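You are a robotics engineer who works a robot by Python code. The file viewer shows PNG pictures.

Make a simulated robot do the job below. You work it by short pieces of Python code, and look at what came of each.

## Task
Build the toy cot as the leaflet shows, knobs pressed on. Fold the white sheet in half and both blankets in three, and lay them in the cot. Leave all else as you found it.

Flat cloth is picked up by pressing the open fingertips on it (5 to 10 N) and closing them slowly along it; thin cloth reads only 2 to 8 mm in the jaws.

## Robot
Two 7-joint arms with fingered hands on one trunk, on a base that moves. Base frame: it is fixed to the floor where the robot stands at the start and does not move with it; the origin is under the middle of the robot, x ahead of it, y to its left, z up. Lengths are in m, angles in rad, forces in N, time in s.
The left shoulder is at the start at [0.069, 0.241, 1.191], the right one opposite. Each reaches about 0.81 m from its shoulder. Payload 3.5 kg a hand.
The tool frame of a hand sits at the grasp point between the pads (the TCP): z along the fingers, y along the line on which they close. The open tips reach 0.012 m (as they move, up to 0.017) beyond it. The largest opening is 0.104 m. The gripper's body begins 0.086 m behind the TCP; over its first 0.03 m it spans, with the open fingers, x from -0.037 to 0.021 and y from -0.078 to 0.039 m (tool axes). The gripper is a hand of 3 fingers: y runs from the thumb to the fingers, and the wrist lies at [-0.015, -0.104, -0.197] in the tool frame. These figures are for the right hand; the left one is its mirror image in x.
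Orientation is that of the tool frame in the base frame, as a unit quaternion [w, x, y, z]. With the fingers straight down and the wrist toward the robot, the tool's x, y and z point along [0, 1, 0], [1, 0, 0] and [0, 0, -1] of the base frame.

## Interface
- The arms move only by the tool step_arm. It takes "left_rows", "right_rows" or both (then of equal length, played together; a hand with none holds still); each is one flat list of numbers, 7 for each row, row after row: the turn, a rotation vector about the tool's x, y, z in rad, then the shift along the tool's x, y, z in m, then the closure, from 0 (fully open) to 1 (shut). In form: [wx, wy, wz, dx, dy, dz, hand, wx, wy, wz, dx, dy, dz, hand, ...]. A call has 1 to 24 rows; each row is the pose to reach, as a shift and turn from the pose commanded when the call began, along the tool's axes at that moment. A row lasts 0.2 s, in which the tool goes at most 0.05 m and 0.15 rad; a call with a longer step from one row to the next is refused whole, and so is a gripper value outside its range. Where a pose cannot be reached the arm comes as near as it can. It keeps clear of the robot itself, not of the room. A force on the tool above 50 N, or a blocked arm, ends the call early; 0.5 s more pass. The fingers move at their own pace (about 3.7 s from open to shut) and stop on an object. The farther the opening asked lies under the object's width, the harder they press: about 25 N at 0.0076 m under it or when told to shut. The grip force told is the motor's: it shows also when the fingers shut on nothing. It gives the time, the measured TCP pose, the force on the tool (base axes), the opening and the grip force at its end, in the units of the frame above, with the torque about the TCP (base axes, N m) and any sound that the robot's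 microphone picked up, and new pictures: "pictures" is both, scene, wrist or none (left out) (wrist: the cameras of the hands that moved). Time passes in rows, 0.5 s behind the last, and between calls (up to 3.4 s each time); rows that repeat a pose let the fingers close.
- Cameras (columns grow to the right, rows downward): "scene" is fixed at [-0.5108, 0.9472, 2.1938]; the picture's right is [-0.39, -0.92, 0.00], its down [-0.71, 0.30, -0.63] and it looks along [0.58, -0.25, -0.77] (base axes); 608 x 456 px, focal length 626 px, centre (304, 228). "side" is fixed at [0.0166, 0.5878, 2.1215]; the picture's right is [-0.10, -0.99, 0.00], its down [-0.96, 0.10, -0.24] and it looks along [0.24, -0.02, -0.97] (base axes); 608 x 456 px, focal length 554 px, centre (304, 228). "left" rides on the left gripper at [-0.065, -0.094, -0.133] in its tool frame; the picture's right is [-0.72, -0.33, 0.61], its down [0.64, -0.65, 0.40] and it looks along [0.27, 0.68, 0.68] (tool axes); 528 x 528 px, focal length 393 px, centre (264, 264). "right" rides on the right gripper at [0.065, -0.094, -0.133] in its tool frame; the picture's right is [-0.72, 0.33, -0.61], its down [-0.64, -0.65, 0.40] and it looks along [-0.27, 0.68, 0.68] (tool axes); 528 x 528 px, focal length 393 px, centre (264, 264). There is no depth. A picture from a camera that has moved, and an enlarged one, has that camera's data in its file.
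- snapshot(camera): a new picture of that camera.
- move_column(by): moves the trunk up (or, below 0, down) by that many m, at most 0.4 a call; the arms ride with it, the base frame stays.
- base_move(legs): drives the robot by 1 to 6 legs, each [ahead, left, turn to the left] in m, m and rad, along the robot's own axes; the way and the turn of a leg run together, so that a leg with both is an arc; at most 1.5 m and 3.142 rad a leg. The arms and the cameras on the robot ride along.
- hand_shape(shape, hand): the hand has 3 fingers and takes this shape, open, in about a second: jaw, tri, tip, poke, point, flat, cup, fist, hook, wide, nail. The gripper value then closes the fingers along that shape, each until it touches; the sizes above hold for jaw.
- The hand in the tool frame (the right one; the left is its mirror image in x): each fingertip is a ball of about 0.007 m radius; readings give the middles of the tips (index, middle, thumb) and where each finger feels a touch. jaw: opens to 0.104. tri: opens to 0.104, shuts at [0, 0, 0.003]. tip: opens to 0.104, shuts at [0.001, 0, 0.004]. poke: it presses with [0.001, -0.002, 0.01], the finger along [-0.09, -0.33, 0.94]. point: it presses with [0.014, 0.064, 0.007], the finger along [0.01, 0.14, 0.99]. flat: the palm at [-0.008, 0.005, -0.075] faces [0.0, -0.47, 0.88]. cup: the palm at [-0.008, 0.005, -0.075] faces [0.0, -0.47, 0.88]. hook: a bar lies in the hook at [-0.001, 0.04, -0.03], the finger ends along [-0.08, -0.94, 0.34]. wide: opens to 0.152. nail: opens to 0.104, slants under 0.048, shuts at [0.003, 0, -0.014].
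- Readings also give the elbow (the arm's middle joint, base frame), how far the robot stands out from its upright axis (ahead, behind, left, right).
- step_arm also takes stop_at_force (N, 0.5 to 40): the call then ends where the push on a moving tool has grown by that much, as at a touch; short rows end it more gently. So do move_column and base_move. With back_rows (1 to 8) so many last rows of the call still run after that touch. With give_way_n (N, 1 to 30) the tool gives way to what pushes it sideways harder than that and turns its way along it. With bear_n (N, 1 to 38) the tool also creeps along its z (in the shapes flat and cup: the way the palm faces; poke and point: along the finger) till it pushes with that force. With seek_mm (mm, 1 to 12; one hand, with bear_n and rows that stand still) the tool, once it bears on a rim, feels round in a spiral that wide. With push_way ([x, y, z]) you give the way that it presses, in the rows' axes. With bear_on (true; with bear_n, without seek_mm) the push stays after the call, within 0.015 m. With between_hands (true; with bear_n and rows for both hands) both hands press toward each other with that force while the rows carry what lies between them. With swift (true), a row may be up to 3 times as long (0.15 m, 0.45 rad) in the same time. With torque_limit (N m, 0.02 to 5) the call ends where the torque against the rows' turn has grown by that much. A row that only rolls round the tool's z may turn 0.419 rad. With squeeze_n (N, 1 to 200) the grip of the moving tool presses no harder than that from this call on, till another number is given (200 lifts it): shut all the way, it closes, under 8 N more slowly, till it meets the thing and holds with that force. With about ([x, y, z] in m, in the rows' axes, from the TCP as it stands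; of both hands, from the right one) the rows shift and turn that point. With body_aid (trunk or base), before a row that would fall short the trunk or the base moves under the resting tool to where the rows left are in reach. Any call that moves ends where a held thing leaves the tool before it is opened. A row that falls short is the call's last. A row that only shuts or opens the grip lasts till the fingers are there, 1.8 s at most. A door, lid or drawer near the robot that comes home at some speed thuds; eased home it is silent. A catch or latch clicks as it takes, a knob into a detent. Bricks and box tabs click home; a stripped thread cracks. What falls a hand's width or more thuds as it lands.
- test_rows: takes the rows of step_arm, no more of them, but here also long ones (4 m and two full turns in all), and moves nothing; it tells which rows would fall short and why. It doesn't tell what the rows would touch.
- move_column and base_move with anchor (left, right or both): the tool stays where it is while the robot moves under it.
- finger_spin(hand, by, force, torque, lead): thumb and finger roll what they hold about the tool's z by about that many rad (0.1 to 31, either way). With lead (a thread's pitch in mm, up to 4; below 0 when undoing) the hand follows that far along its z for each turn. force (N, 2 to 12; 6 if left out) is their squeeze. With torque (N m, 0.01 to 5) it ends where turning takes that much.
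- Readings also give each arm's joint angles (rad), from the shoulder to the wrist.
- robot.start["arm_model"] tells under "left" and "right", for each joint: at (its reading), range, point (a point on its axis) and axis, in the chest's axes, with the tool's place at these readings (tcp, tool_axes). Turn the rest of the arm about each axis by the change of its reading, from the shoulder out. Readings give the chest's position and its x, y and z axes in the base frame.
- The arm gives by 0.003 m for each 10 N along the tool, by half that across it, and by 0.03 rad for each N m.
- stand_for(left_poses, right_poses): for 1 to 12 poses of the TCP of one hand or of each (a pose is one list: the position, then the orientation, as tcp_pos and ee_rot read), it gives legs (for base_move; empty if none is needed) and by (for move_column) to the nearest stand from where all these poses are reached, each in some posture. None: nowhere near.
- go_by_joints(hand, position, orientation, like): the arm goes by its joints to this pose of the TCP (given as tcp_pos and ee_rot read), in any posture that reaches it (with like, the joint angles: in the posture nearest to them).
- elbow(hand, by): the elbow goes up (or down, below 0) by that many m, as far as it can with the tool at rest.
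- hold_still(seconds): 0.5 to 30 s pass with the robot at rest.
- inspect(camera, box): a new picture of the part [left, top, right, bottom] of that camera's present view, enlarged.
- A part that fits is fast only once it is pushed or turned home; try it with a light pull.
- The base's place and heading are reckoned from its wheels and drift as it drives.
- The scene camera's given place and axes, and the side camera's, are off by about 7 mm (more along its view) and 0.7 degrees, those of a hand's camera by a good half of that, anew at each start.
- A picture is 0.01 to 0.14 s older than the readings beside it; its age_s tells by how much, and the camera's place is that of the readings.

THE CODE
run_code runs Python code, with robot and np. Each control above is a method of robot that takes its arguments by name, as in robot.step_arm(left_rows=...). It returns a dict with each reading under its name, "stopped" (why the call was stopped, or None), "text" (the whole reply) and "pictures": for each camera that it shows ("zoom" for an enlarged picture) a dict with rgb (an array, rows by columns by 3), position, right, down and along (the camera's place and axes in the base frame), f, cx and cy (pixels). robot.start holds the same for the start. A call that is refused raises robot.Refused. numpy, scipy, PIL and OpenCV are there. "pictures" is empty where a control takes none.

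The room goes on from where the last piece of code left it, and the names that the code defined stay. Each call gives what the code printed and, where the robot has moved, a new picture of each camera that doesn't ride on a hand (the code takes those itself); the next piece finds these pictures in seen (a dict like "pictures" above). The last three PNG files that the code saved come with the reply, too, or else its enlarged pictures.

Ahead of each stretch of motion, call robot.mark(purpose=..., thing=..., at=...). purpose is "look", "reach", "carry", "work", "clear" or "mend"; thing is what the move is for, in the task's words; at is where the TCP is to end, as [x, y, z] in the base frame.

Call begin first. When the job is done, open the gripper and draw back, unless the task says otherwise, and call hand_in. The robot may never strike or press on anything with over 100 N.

Request:
begin()

```text
The code runs in /workdir/runs/start0.
t: 0.0
left_tcp_pos: [0.381, 0.4203, 0.9991]
left_ee_rot: [0.001, 0.707, 0.707, -0.001]
left_wrist_force: [0.0, 0.0, 0.0]
left_wrist_torque: [0.0, 0.0, 0.0]
left_width: 0.1036
left_grasp_force: 0.0
left_shape: jaw
left_fingertips: [[-0.0058, 0.0587, 0.0026], [0.0112, 0.0599, 0.0043], [0.0002, -0.0589, 0.0021]]
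left_joint angles: [-0.023, 0.923, 0.628, 2.32, 1.068, -1.665, 0.291]
left_elbow: [0.065, 0.491, 1.021]
right_tcp_pos: [0.4669, 0.0749, 1.0138]
right_ee_rot: [0.0, 0.708, 0.706, 0.0]
right_wrist_force: [0.0, 0.0, 0.0]
right_wrist_torque: [0.0, 0.0, 0.0]
right_width: 0.1036
right_grasp_force: 0.0
right_shape: jaw
right_fingertips: [[0.0056, 0.0571, 0.003], [-0.0105, 0.0582, 0.0035], [0.0003, -0.0592, 0.0013]]
right_joint angles: [1.7, 0.024, -1.499, 1.73, -2.213, 1.709, -1.504]
right_elbow: [0.371, -0.219, 1.191]
trunk travel left (down, up): [-0.288, 0.466]
robot x, y, heading: [-0.0008, 0.0006, -0.002]
stands out: [0.54, 0.24, 0.56, 0.3]
chest position: [0.0493, 0.0, 1.1942]
chest axes: [[0.9906, 0.0, -0.1369], [0.0, 1.0, 0.0], [0.1369, 0.0, 0.9906]]
at 0 s; pictures: scene, side
```

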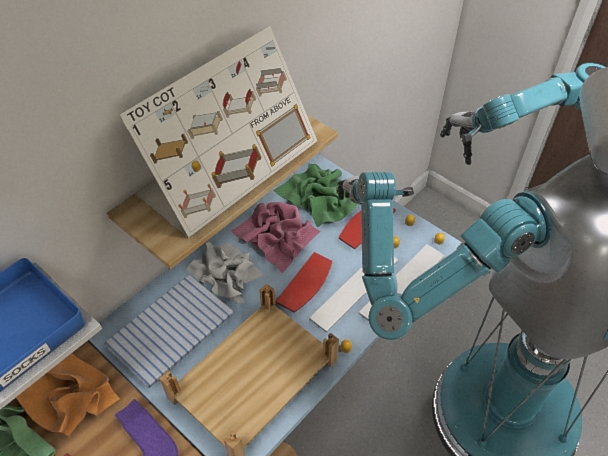

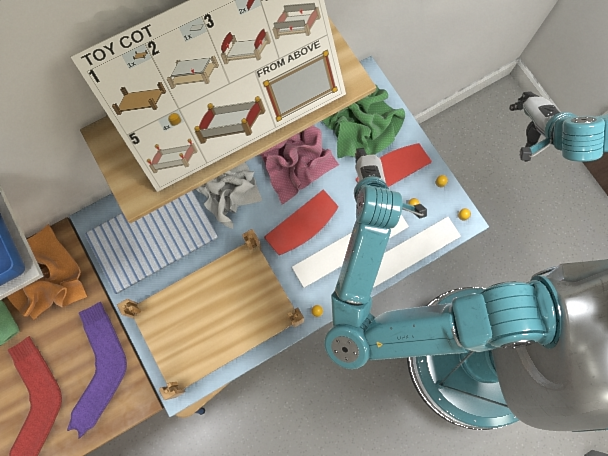

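```python
from PIL import Image
print(robot.start.keys())
print(robot.start['arm_model'])
def save(im,name):
    Image.fromarray(im).save(name)
r=robot.inspect(camera='scene',box=[110,20,330,245]); save(r['pictures']['zoom']['rgb'],'a.png')
print(r['text'], r['pictures']['zoom']['rgb'].shape)
r=robot.inspect(camera='side',box=[65,0,355,200]); save(r['pictures']['zoom']['rgb'],'b.png')
```

```text
dict_keys(['stopped', 'text', 't', 'left_tcp_pos', 'left_ee_rot', 'left_wrist_force', 'left_wrist_torque', 'left_width', 'left_grasp_force', 'left_shape', 'left_fingertips', 'left_joint angles', 'left_elbow', 'right_tcp_pos', 'right_ee_rot', 'right_wrist_force', 'right_wrist_torque', 'right_width', 'right_grasp_force', 'right_shape', 'right_fingertips', 'right_joint angles', 'right_elbow', 'trunk travel left (down, up)', 'robot x, y, heading', 'stands out', 'chest position', 'chest axes', 'pictures', 'arm_model'])
{'left': {'at': [-0.02182, 0.92276, 0.62762, 2.31937, 1.06797, -1.66539, 0.29112], 'range': [[-1.15192, 2.96706], [-0.40143, 2.56563], [-2.56563, 2.56563], [0.03491, 2.51327], [-2.86234, 2.86234], [-2.00713, 2.00713], [-3.00197, 3.00197]], 'point': [[0.02, 0.1735, 0.0], [0.02, 0.2405, 0.0], [0.0188, 0.3127, -0.0546], [0.0396, 0.4912, -0.1691], [0.1096, 0.4897, -0.107], [0.225, 0.4361, 0.0332], [0.2637, 0.4359, -0.0058]], 'axis': [[0.0, -1.0, 0.0], [0.9998, 0.0, -0.0219], [0.0132, -0.7973, 0.6035], [0.573, -0.4886, -0.658], [-0.6094, 0.2829, -0.7407], [-0.204, -0.9587, -0.1983], [-0.7052, 0.0034, 0.709]], 'slides': [False, False, False, False, False, False, False], 'tcp': [0.3553, 0.4202, -0.1478], 'tool_axes': [[0.0005, 1.0, -0.0043], [0.9906, 0.0001, 0.1365], [0.1365, -0.0044, -0.9906]]}, 'right': {'at': [1.70065, 0.02391, -1.49994, 1.72927, -2.21255, 1.70903, -1.50482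], 'range': [[-1.15192, 2.96706], [-0.40143, 2.56563], [-2.56563, 2.56563], [0.03491, 2.51327], [-2.86234, 2.86234], [-2.00713, 2.00713], [-3.00197, 3.00197]], 'point': [[0.02, -0.1735, 0.0], [0.02, -0.2405, 0.0], [0.1097, -0.2427, 0.0117], [0.3194, -0.2191, 0.0412], [0.3349, -0.1272, 0.0498], [0.308, 0.0599, 0.0596], [0.3468, 0.0599, 0.0206]], 'axis': [[0.0, -1.0, 0.0], [0.1295, 0.0, -0.9916], [0.9913, -0.0239, 0.1295], [-0.1309, -0.0708, 0.9889], [-0.1422, 0.9885, 0.052], [-0.7076, -0.0647, -0.7037], [0.7052, -0.0008, -0.709]], 'slides': [False, False, False, False, False, False, False], 'tcp': [0.4384, 0.0749, -0.1215], 'tool_axes': [[0.0013, 1.0, 0.0003], [0.9906, -0.0013, 0.1365], [0.1365, 0.0001, -0.9906]]}}
2.03 times; it has an f, cx and cy of its own (456, 608, 3)
at 0 s; pictures: a.png, b.png
```

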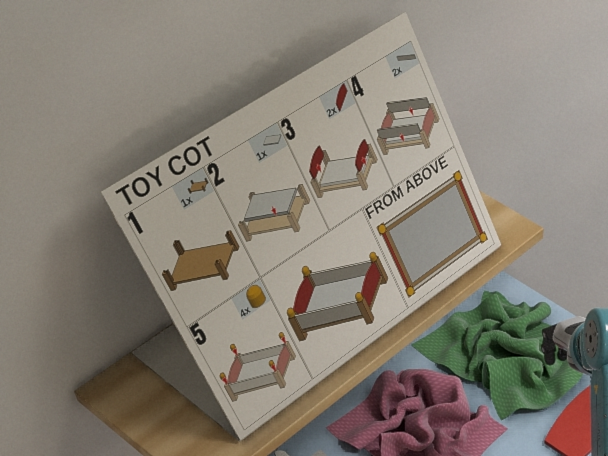

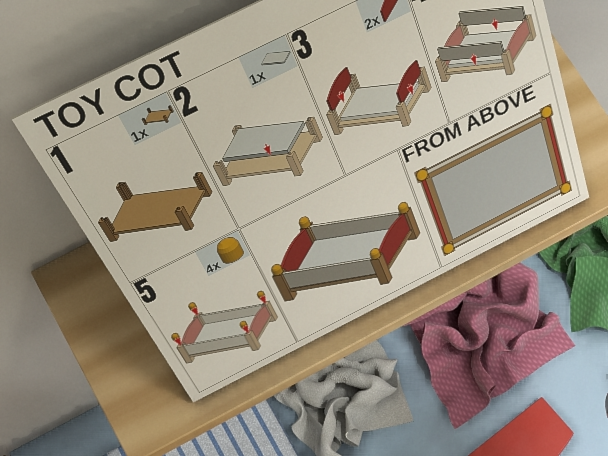

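```python
def zoom(cam,box,name):
    r=robot.inspect(camera=cam,box=box); p=r['pictures']['zoom']; save(p['rgb'],name); return p
zoom('side',[100,25,235,126],'a.png')
zoom('side',[205,-0,335,97],'b.png')
zoom('side',[125,90,270,198],'c.png')
```

```text
at 0 s; pictures: a.png, b.png, c.png
```

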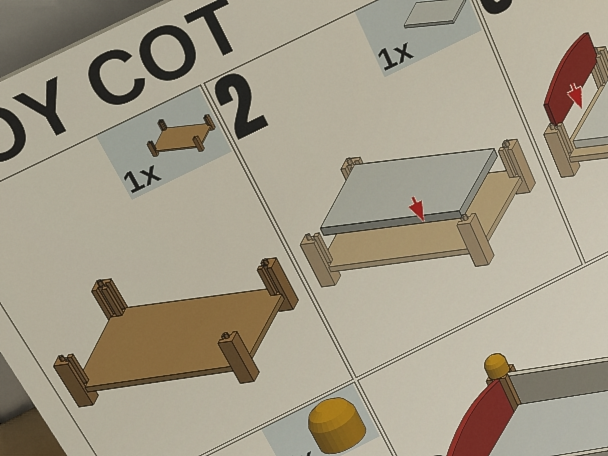

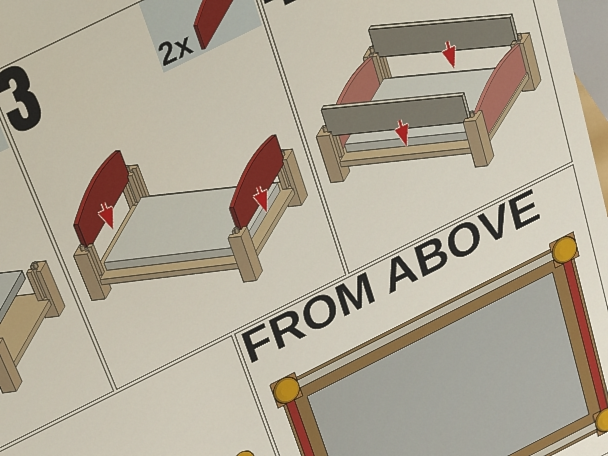

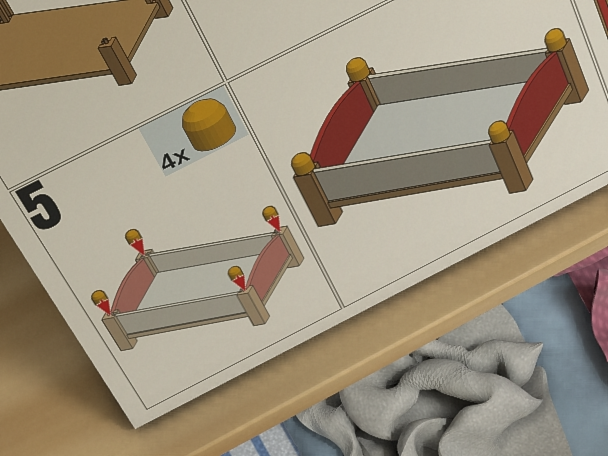

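```python
zoom('side',[80,180,380,405],'a.png')
zoom('side',[250,100,500,288],'b.png')
zoom('scene',[140,260,380,456],'c.png')
```

```text
at 0 s; pictures: a.png, b.png, c.png
```

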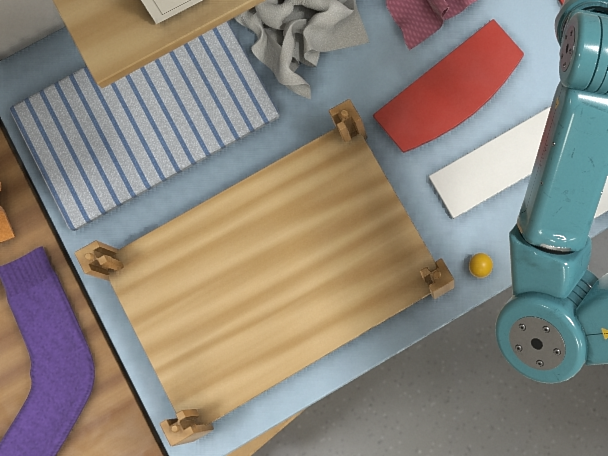

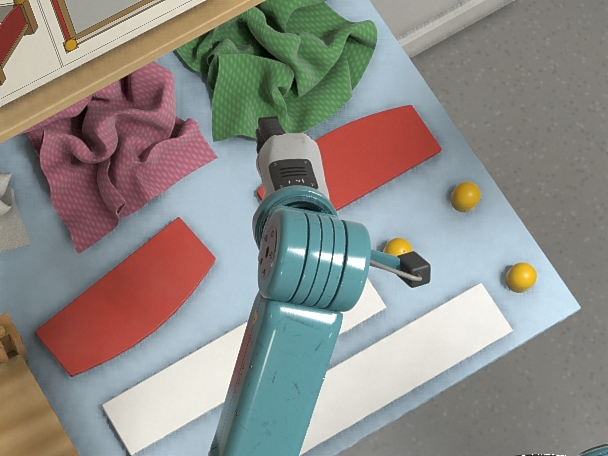

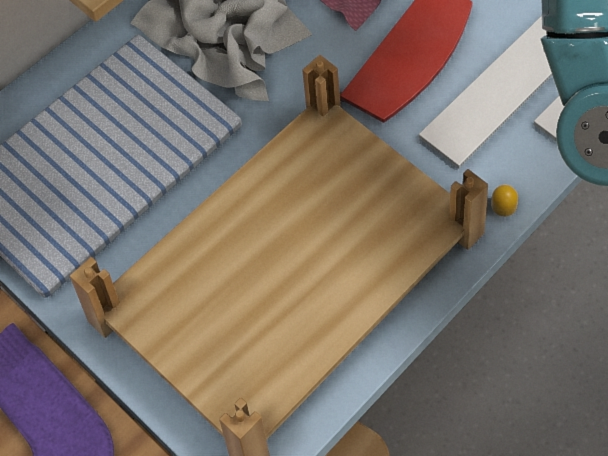

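```python
def zoomp(cam,box):
    return robot.inspect(camera=cam,box=box)['pictures']['zoom']
def tile(ims,cols):
    h=max(i.shape[0] for i in ims); w=max(i.shape[1] for i in ims)
    rows=(len(ims)+cols-1)//cols
    o=np.zeros((rows*h,cols*w,3),np.uint8)
    for k,i in enumerate(ims):
        o[(k//cols)*h:(k//cols)*h+i.shape[0],(k%cols)*w:(k%cols)*w+i.shape[1]]=i
    return o
def zc(cam,c,hw=38):
    return zoomp(cam,[c[0]-hw,c[1]-hw*0.75,c[0]+hw,c[1]+hw*0.75])
Z={}
for k,c in dict(A=(251,239),B=(295,318),C=(172,390),D=(129,308)).items(): Z['side',k]=zc('side',c,32)
for k,c in dict(A=(267,297),B=(331,349),C=(235,432),D=(170,388)).items(): Z['scene',k]=zc('scene',c,32)
save(tile([Z['side',k]['rgb'] for k in 'ABCD'],2),'a.png')
save(tile([Z['scene',k]['rgb'] for k in 'ABCD'],2),'b.png')
for k in Z: print(k,{a:(np.round(b,4) if a!='rgb' else b.shape) for a,b in Z[k].items()})
```

```text
('side', 'A') {'position': array([0.0166, 0.5878, 2.1215]), 'right': array([-0.1001, -0.995 ,  0.    ]), 'down': array([-0.9649,  0.0971, -0.2441]), 'along': array([ 0.2429, -0.0244, -0.9697]), 'f': np.float64(5265.3), 'cx': np.float64(807.5), 'cy': np.float64(123.5), 'age_s': np.float64(0.09), 'rgb': (456, 608, 3)}
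('side', 'B') {'position': array([0.0166, 0.5878, 2.1215]), 'right': array([-0.1001, -0.995 ,  0.    ]), 'down': array([-0.9649,  0.0971, -0.2441]), 'along': array([ 0.2429, -0.0244, -0.9697]), 'f': np.float64(5265.3), 'cx': np.float64(389.5), 'cy': np.float64(-627.0), 'age_s': np.float64(0.09), 'rgb': (456, 608, 3)}
('side', 'C') {'position': array([0.0166, 0.5878, 2.1215]), 'right': array([-0.1001, -0.995 ,  0.    ]), 'down': array([-0.9649,  0.0971, -0.2441]), 'along': array([ 0.2429, -0.0244, -0.9697]), 'f': np.float64(5265.3), 'cx': np.float64(1558.0), 'cy': np.float64(-1311.0), 'age_s': np.float64(0.09), 'rgb': (456, 608, 3)}
('side', 'D') {'position': array([0.0166, 0.5878, 2.1215]), 'right': array([-0.1001, -0.995 ,  0.    ]), 'down': array([-0.9649,  0.0971, -0.2441]), 'along': array([ 0.2429, -0.0244, -0.9697]), 'f': np.float64(5265.3), 'cx': np.float64(1966.5), 'cy': np.float64(-532.0), 'age_s': np.float64(0.09), 'rgb': (456, 608, 3)}
('scene', 'A') {'position': array([-0.5108,  0.9472,  2.1938]), 'right': array([-0.3909, -0.9204,  0.    ]), 'down': array([-0.7127,  0.3026, -0.6328]), 'along': array([ 0.5825, -0.2474, -0.7743]), 'f': np.float64(5951.0), 'cx': np.float64(655.5), 'cy': np.float64(-427.5), 'age_s': np.float64(0.057), 'rgb': (456, 608, 3)}
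('scene', 'B') {'position': array([-0.5108,  0.9472,  2.1938]), 'right': array([-0.3909, -0.9204,  0.    ]), 'down': array([-0.7127,  0.3026, -0.6328]), 'along': array([ 0.5825, -0.2474, -0.7743]), 'f': np.float64(5951.0), 'cx': np.float64(47.5), 'cy': np.float64(-921.5), 'age_s': np.float64(0.057), 'rgb': (456, 608, 3)}
('scene', 'C') {'position': array([-0.5108,  0.9472,  2.1938]), 'right': array([-0.3909, -0.9204,  0.    ]), 'down': array([-0.7127,  0.3026, -0.6328]), 'along': array([ 0.5825, -0.2474, -0.7743]), 'f': np.float64(5951.0), 'cx': np.float64(959.5), 'cy': np.float64(-1710.0), 'age_s': np.float64(0.057), 'rgb': (456, 608, 3)}
('scene', 'D') {'position': array([-0.5108,  0.9472,  2.1938]), 'right': array([-0.3909, -0.9204,  0.    ]), 'down': array([-0.7127,  0.3026, -0.6328]), 'along': array([ 0.5825, -0.2474, -0.7743]), 'f': np.float64(5951.0), 'cx': np.float64(1577.0), 'cy': np.float64(-1292.0), 'age_s': np.float64(0.057), 'rgb': (456, 608, 3)}
at 0 s; pictures: a.png, b.png
```

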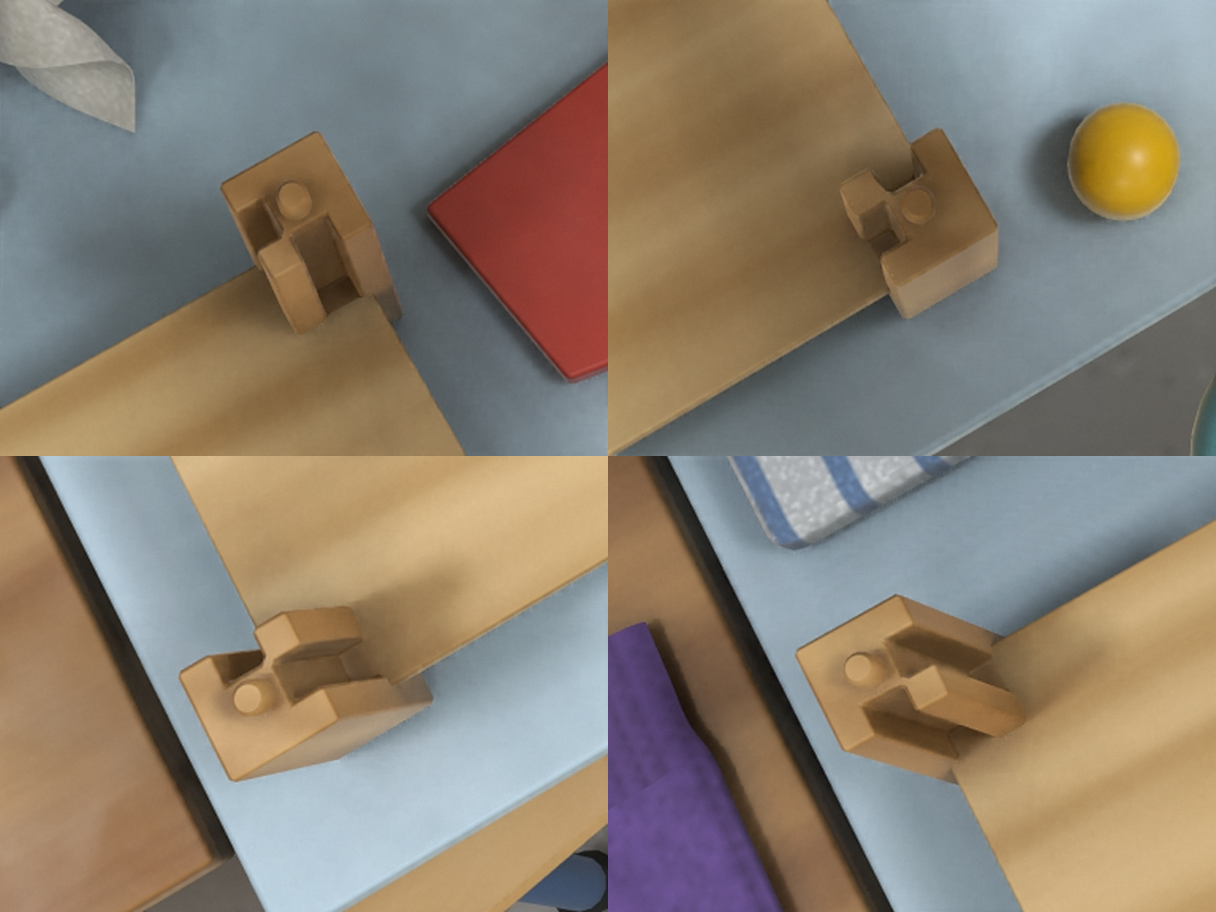

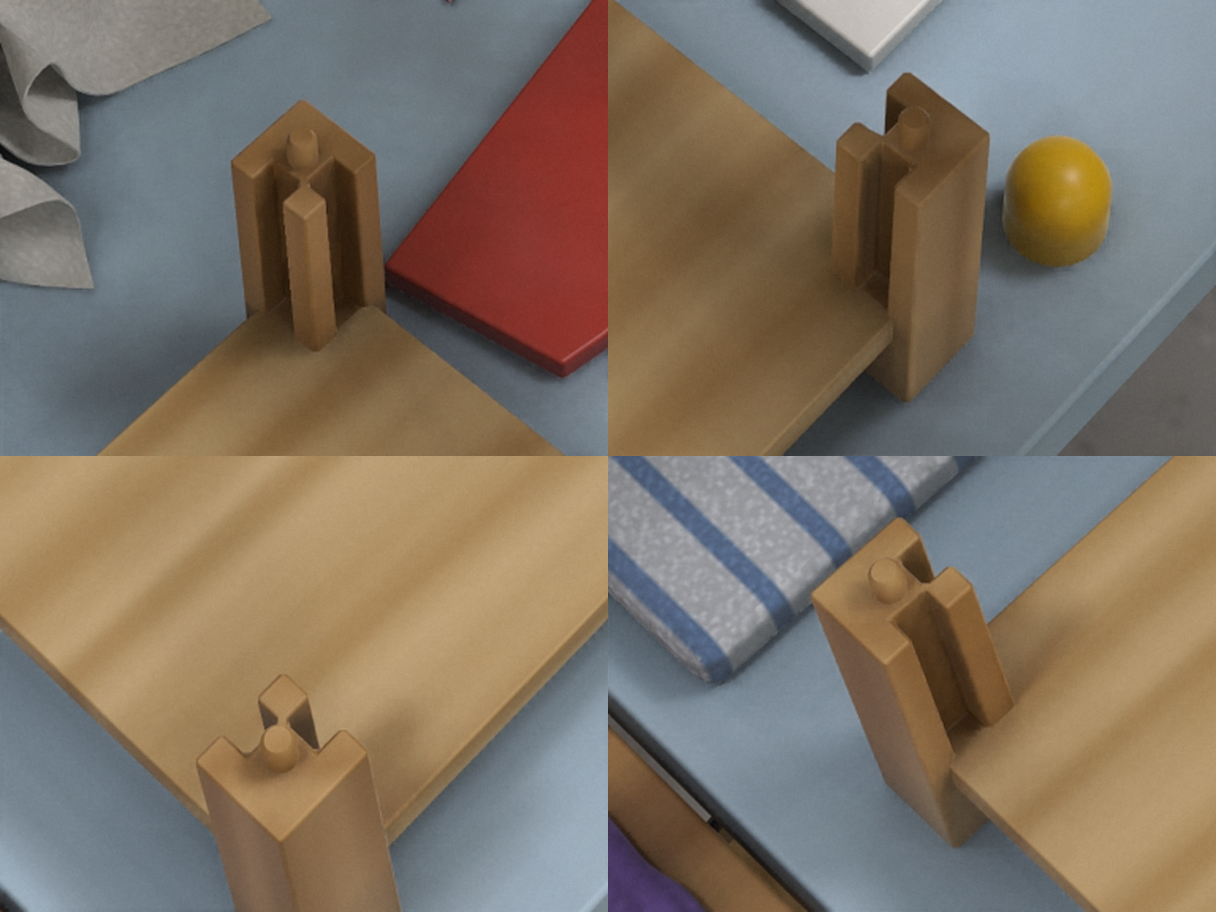

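```python
from scipy.spatial.transform import Rotation as Rot
np.set_printoptions(precision=4,suppress=True,linewidth=160)
def ray(p,uv):
    d=np.array(p['along'])+np.array(p['right'])*(uv[0]-p['cx'])/p['f']+np.array(p['down'])*(uv[1]-p['cy'])/p['f']
    return np.array(p['position']),d/np.linalg.norm(d)
def proj(p,X):
    d=np.array(X)-np.array(p['position'])
    z=d@np.array(p['along'])
    return np.stack([p['cx']+p['f']*(d@np.array(p['right']))/z,p['cy']+p['f']*(d@np.array(p['down']))/z],-1)
def onz(p,uv,z):
    o,d=ray(p,uv); return o+d*(z-o[2])/d[2]
def tri(*obs):
    A=np.zeros((3,3));b=np.zeros(3);R=[]
    for p,uv in obs:
        o,d=ray(p,uv);M=np.eye(3)-np.outer(d,d);A+=M;b+=M@o;R.append((o,M))
    X=np.linalg.solve(A,b)
    return X,max(np.linalg.norm(M@(X-o)) for o,M in R)
pts={'A':dict(peg=((294,200),(302,139)),out=((317,132),(302,100)),l=((221,187),(232,161)),s=((372,223),(376,153)),inn=((276,275),(308,217))),
'B':dict(peg=((310,207),(306,121)),out=((389,227),(381,134)),s=((333,129),(299,72)),l=((289,286),(311,202)),inn=((232,185),(228,142))),
'C':dict(peg=((248,242),(278,284)),out=((233,323),(281,384)),s=((180,217),(197,304)),l=((337,262),(367,293)),inn=((285,156),(283,218))),
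'D':dict(peg=((251,212),(276,117)),out=((188,196),(205,141)),l=((289,139),(293,61)),s=((238,294),(279,208)),inn=((339,237),(364,128)))}
P={}
for k in pts:
    for n,(a,b) in pts[k].items():
        X,e=tri((Z['side',k],a),(Z['scene',k],b));P[k,n]=X;print(k,n,X,round(e,4))
for a,b in ['AB','BC','CD','DA']:
    d=P[a,'peg']-P[b,'peg'];print(a,b,np.linalg.norm(d),np.degrees(np.arctan2(d[1],d[0])))
```

```text
A peg [0.3214 0.6868 0.8952] 0.0069
A out [0.3403 0.6805 0.8843] 0.0066
A l [0.3286 0.7046 0.8854] 0.0066
A s [0.3159 0.6689 0.8862] 0.0066
A inn [0.3055 0.6926 0.8846] 0.0061
B peg [0.1308 0.5997 0.8986] 0.0056
B out [0.1251 0.5818 0.8892] 0.0054
B s [0.1492 0.5928 0.8881] 0.0056
B l [0.1138 0.6061 0.8911] 0.0053
B inn [0.1385 0.6172 0.8876] 0.0054
C peg [-0.0005  0.8896  0.8903] 0.0049
C out [-0.018   0.896   0.8802] 0.0048
C s [0.0063 0.9073 0.8799] 0.0049
C l [-0.007   0.8717  0.8823] 0.0049
C inn [0.0173 0.8831 0.8799] 0.0051
D peg [0.1913 0.9786 0.8862] 0.0059
D out [0.1979 0.9964 0.8755] 0.0056
D l [0.2085 0.9715 0.8781] 0.0055
D s [0.1734 0.9846 0.8772] 0.0056
D inn [0.1843 0.9603 0.8791] 0.0058
A B 0.2096477140328644 24.54867279239258
B C 0.3183393364025415 -65.63502628645232
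C D 0.21149849758772926 -155.10875671639886
D A 0.31963282440261687 114.0365843509933
at 0 s; pictures: none, as the robot has not moved
```

```python
def zb(cam,x0,y0,w):
    return zoomp(cam,[x0,y0,x0+w,y0+w*0.75])
Z['side','r1']=zb('side',255,180,104); Z['scene','r1']=zb('scene',255,240,104)
Z['side','r2']=zb('side',395,135,104); Z['scene','r2']=zb('scene',370,195,104)
save(tile([Z['side','r1']['rgb'],Z['scene','r1']['rgb'],Z['side','r2']['rgb'],Z['scene','r2']['rgb']],2),'a.png')
Z['side','m']=zb('side',70,180,160); Z['scene','m']=zb('scene',90,268,160)
Z['side','w']=zb('side',280,210,130); Z['scene','w']=zb('scene',295,260,104)
save(tile([Z['side','m']['rgb'],Z['scene','m']['rgb'],Z['side','w']['rgb'],Z['scene','w']['rgb']],2),'b.png')
Z['side','c1']=zb('side',185,150,104); Z['scene','c1']=zb('scene',175,232,104)
Z['side','c2']=zb('side',255,85,160); Z['scene','c2']=zb('scene',220,155,160)
save(tile([Z['side','c1']['rgb'],Z['scene','c1']['rgb'],Z['side','c2']['rgb'],Z['scene','c2']['rgb']],2),'c.png')
```

```text
at 0 s; pictures: a.png, b.png, c.png
```

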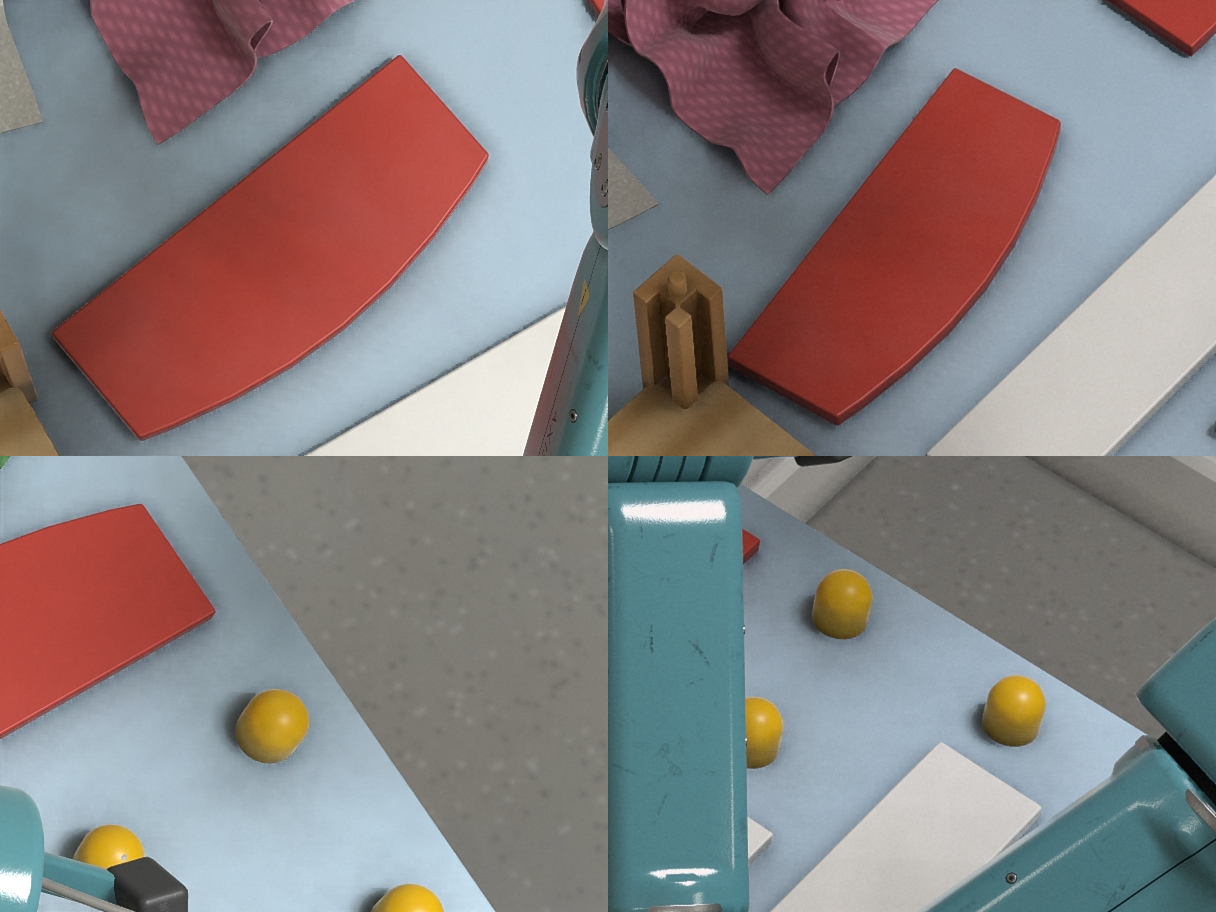

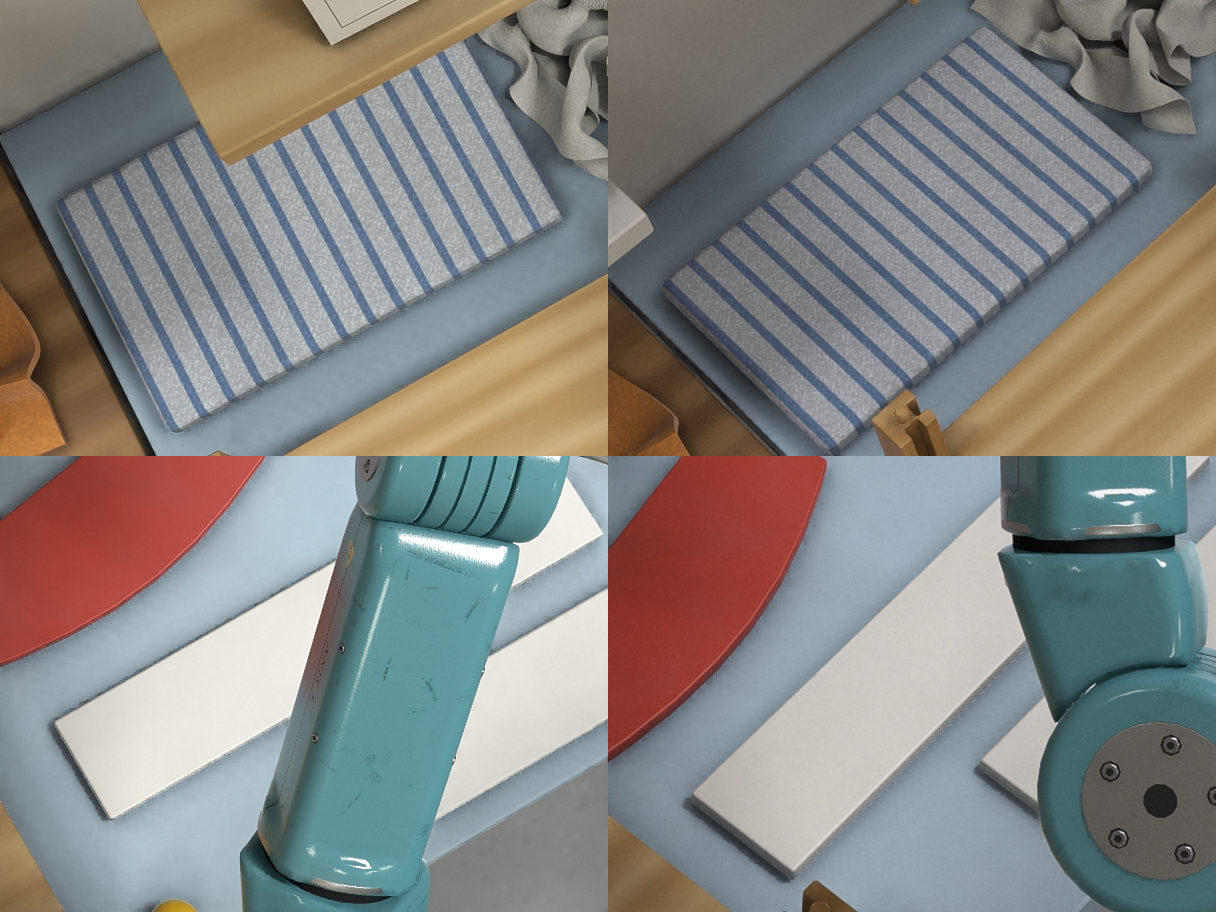

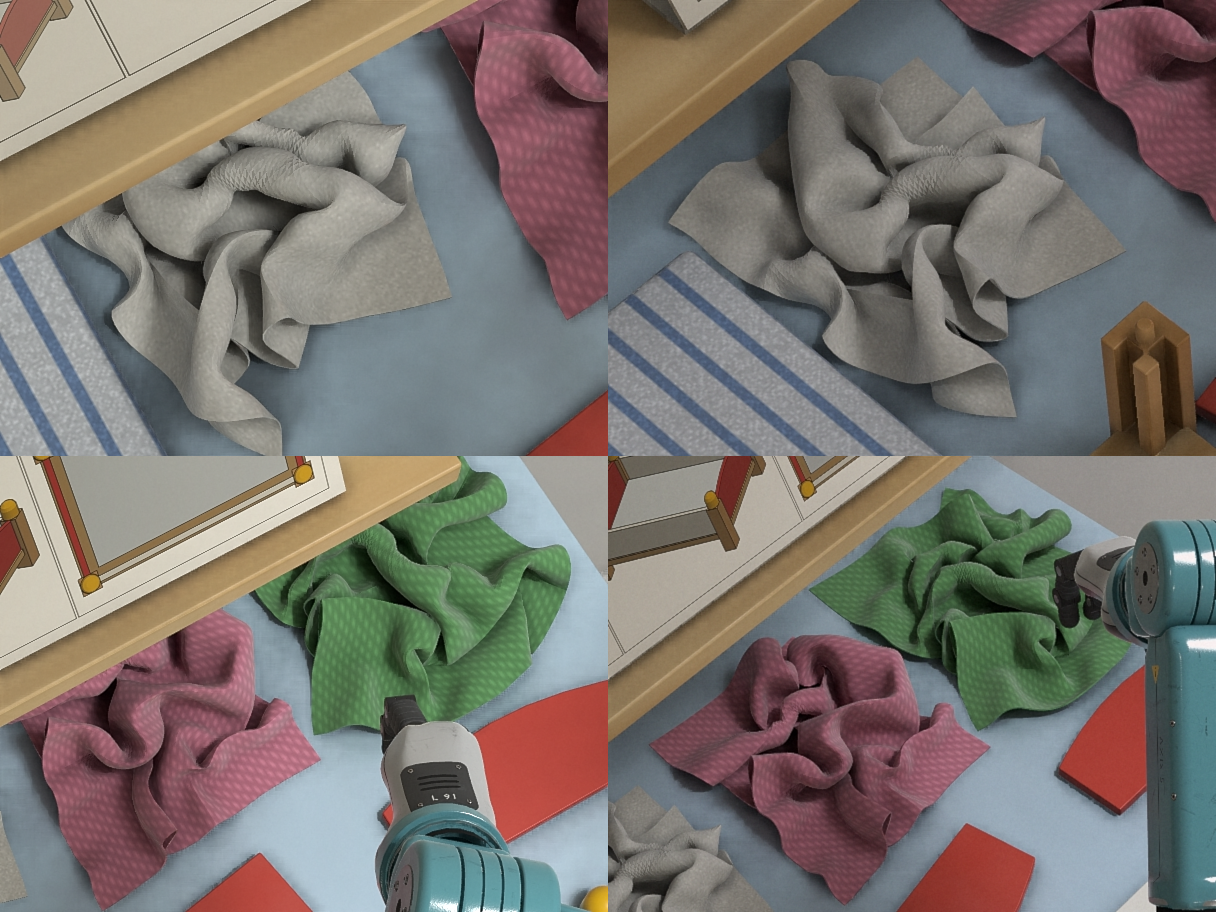

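```python
import time
def T(k,a,b,name=''):
    X,e=tri((Z['side',k],a),(Z['scene',k],b));print(name,X,round(e,4));return X
r1=[T('r1',(51,333),(729-608,355),'r1 a'),T('r1',(400,55),(955-608,68),'r1 b'),T('r1',(489,154),(1061-608,122),'r1 c'),T('r1',(141,436),(838-608,417),'r1 d')]
print([np.linalg.norm(r1[i]-r1[(i+1)%4]) for i in range(4)])
w1=[T('w',(54,719-456),(692-608,796-456),'w a'),T('w',(112,818-456),(792-608,872-456),'w b')]
print(np.linalg.norm(w1[0]-w1[1]))
m=[T('m',(58,200),(663-608,283),'m a'),T('m',(172,431),(832-608,449),'m b'),T('m',(562,213),(1152-608,165),'m c')]
print([np.linalg.norm(m[i]-m[(i+1)%3]) for i in range(3)])
T('c1',(451,297),(1127-608,251),'sheet corner')
T('c2',(106,909-456),(845-608,904-456),'pink corner')
T('c2',(321,760-456),(991-608,747-456),'pink corner')
T('c2',(314,735-456),(978-608,733-456),'green corner')
T('r2',(215,611-456),(760-608,541-456),'r2 corner')
S0=robot.start['pictures']
for n,a,b in [('shelf fl',(129,221),(168,269)),('shelf bl',(81,131),(107,213)),('shelf fr',(377,86),(338,133)),('leaf bl',(157,191),(189,238)),('leaf tl',(71,57),(121,115)),('leaf br',(346,94),(319,142))]:
    print(n,tri((S0['side'],a),(S0['scene'],b)))
a=robot.snapshot(camera='left')['pictures']['left'];b=robot.snapshot(camera='right')['pictures']['right']
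L0,R0=a,b
save(tile([a['rgb'],b['rgb']],2),'a.png')
```

```text
r1 a [0.3404 0.6604 0.7925] 0.0061
r1 b [0.4477 0.5014 0.7943] 0.0068
r1 c [0.3997 0.4681 0.7936] 0.0064
r1 d [0.2932 0.6267 0.7891] 0.0061
[np.float64(0.19178852950705627), np.float64(0.058478611813329286), np.float64(0.19109678298157448), np.float64(0.05810227989641396)]
w a [0.2615 0.5984 0.7856] 0.0053
w b [0.2064 0.5741 0.7905] 0.0059
0.06045509640986569
m a [0.3991 1.1025 0.7818] 0.0065
m b [0.2381 1.0286 0.7855] 0.0054
m c [0.3556 0.7735 0.7877] 0.0065
[np.float64(0.17716663257394197), np.float64(0.2808442636132327), np.float64(0.3318836563029419)]
sheet corner [0.4374 0.6575 0.7811] 0.0065
pink corner [0.424  0.6069 0.7802] 0.0075
pink corner [0.5107 0.4533 0.7885] 0.0071
green corner [0.5308 0.4553 0.7836] 0.0069
r2 corner [0.4902 0.2216 0.8041] 0.0066
shelf fl (array([0.3295, 0.9042, 1.0819]), np.float64(0.006990753669683465))
shelf bl (array([0.5213, 0.9911, 1.1001]), np.float64(0.008749500564742699))
shelf fr (array([0.553 , 0.3931, 1.1105]), np.float64(0.007805639180497226))
leaf bl (array([0.3762, 0.841 , 1.1055]), np.float64(0.005746108593404757))
leaf tl (array([0.5147, 0.9013, 1.3665]), np.float64(0.007126240908972212))
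leaf br (array([0.5374, 0.4558, 1.116 ]), np.float64(0.005229702994469039))
at 0 s; pictures: a.png
```

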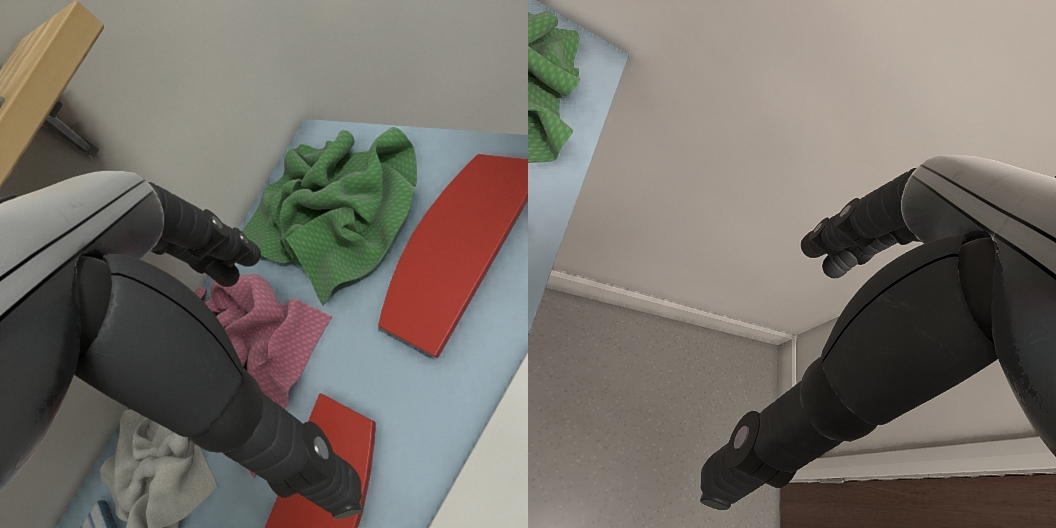

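```python
Z['side','t1']=zb('side',130,330,160); Z['scene','t1']=zb('scene',210,336,160)
Z['side','t2']=zb('side',400,180,208); Z['scene','t2']=zb('scene',400,280,208)
save(tile([Z['side','t1']['rgb'],Z['scene','t1']['rgb'],Z['side','t2']['rgb'],Z['scene','t2']['rgb']],2),'a.png')
Z['side','t3']=zb('side',0,170,200); Z['scene','t3']=zb('scene',0,230,240)
Z['side','t4']=zb('side',320,20,200); Z['scene','t4']=zb('scene',280,100,200)
save(tile([Z['side','t3']['rgb'],Z['scene','t3']['rgb'],Z['side','t4']['rgb'],Z['scene','t4']['rgb']],2),'b.png')
```

```text
at 0 s; pictures: a.png, b.png
```

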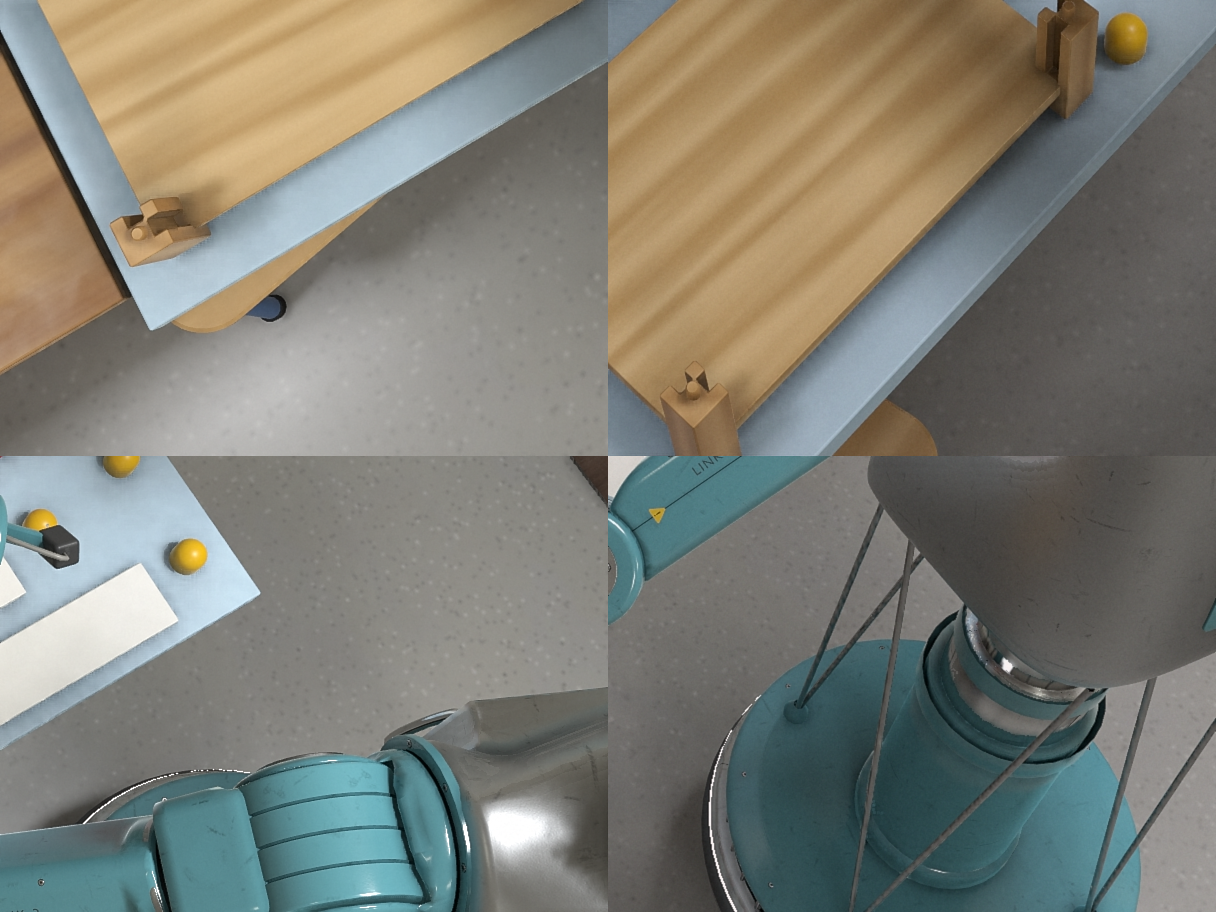

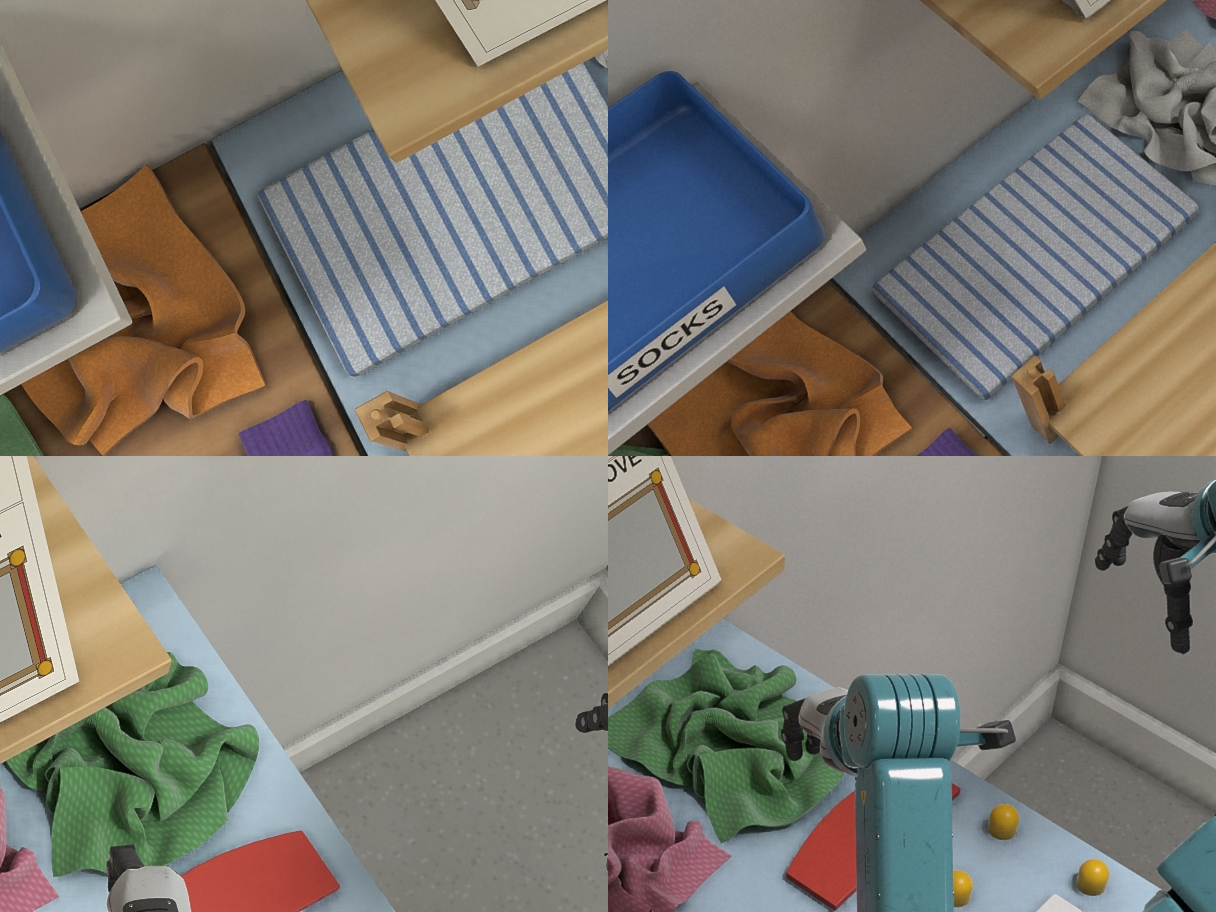

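```python
def zl(cam,x0,y0,w):
    return zoomp(cam,[x0,y0,x0+w,y0+w])
Z['left','a']=zl('left',280,105,248); Z['left','b']=zl('left',280,280,248); Z['left','c']=zl('left',70,380,148)
print(Z['left','a']['rgb'].shape)
save(tile([Z['left',k]['rgb'] for k in 'abc'],3),'a.png')
Z['side','rh']=zb('side',495,85,104); Z['scene','rh']=zb('scene',425,95,104)
Z['side','lh']=zb('side',335,135,104); Z['scene','lh']=zb('scene',325,160,104)
save(tile([Z['side','rh']['rgb'],Z['scene','rh']['rgb'],Z['side','lh']['rgb'],Z['scene','lh']['rgb']],2),'b.png')
def Rq(q): return Rot.from_quat([q[1],q[2],q[3],q[0]]).as_matrix()
st=robot.start
for h,k in (('right','rh'),('left','lh')):
    R=Rq(st[h+'_ee_rot']);tips=np.array(st[h+'_tcp_pos'])+np.array(st[h+'_fingertips'])@R.T
    print(h,tips)
    for c in ('side','scene'): print(c,proj(Z[c,k],tips))
```

```text
(528, 528, 3)
right [[0.524  0.0803 1.0108]
 [0.5251 0.0642 1.0103]
 [0.4077 0.0754 1.0125]]
side [[ 96.8111 120.568 ]
 [138.167  114.6722]
 [172.8005 407.5237]]
scene [[123.7182 246.6851]
 [151.6925 237.0245]
 [267.6171 401.6798]]
left [[0.4397 0.4145 0.9965]
 [0.4409 0.4315 0.9948]
 [0.3221 0.4205 0.997 ]]
side [[170.6775 136.6955]
 [124.2114 139.7116]
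 [195.5442 442.4177]]
scene [[146.9021 213.591 ]
 [110.6229 225.6112]
 [255.256  407.8214]]
at 0 s; pictures: a.png, b.png
```

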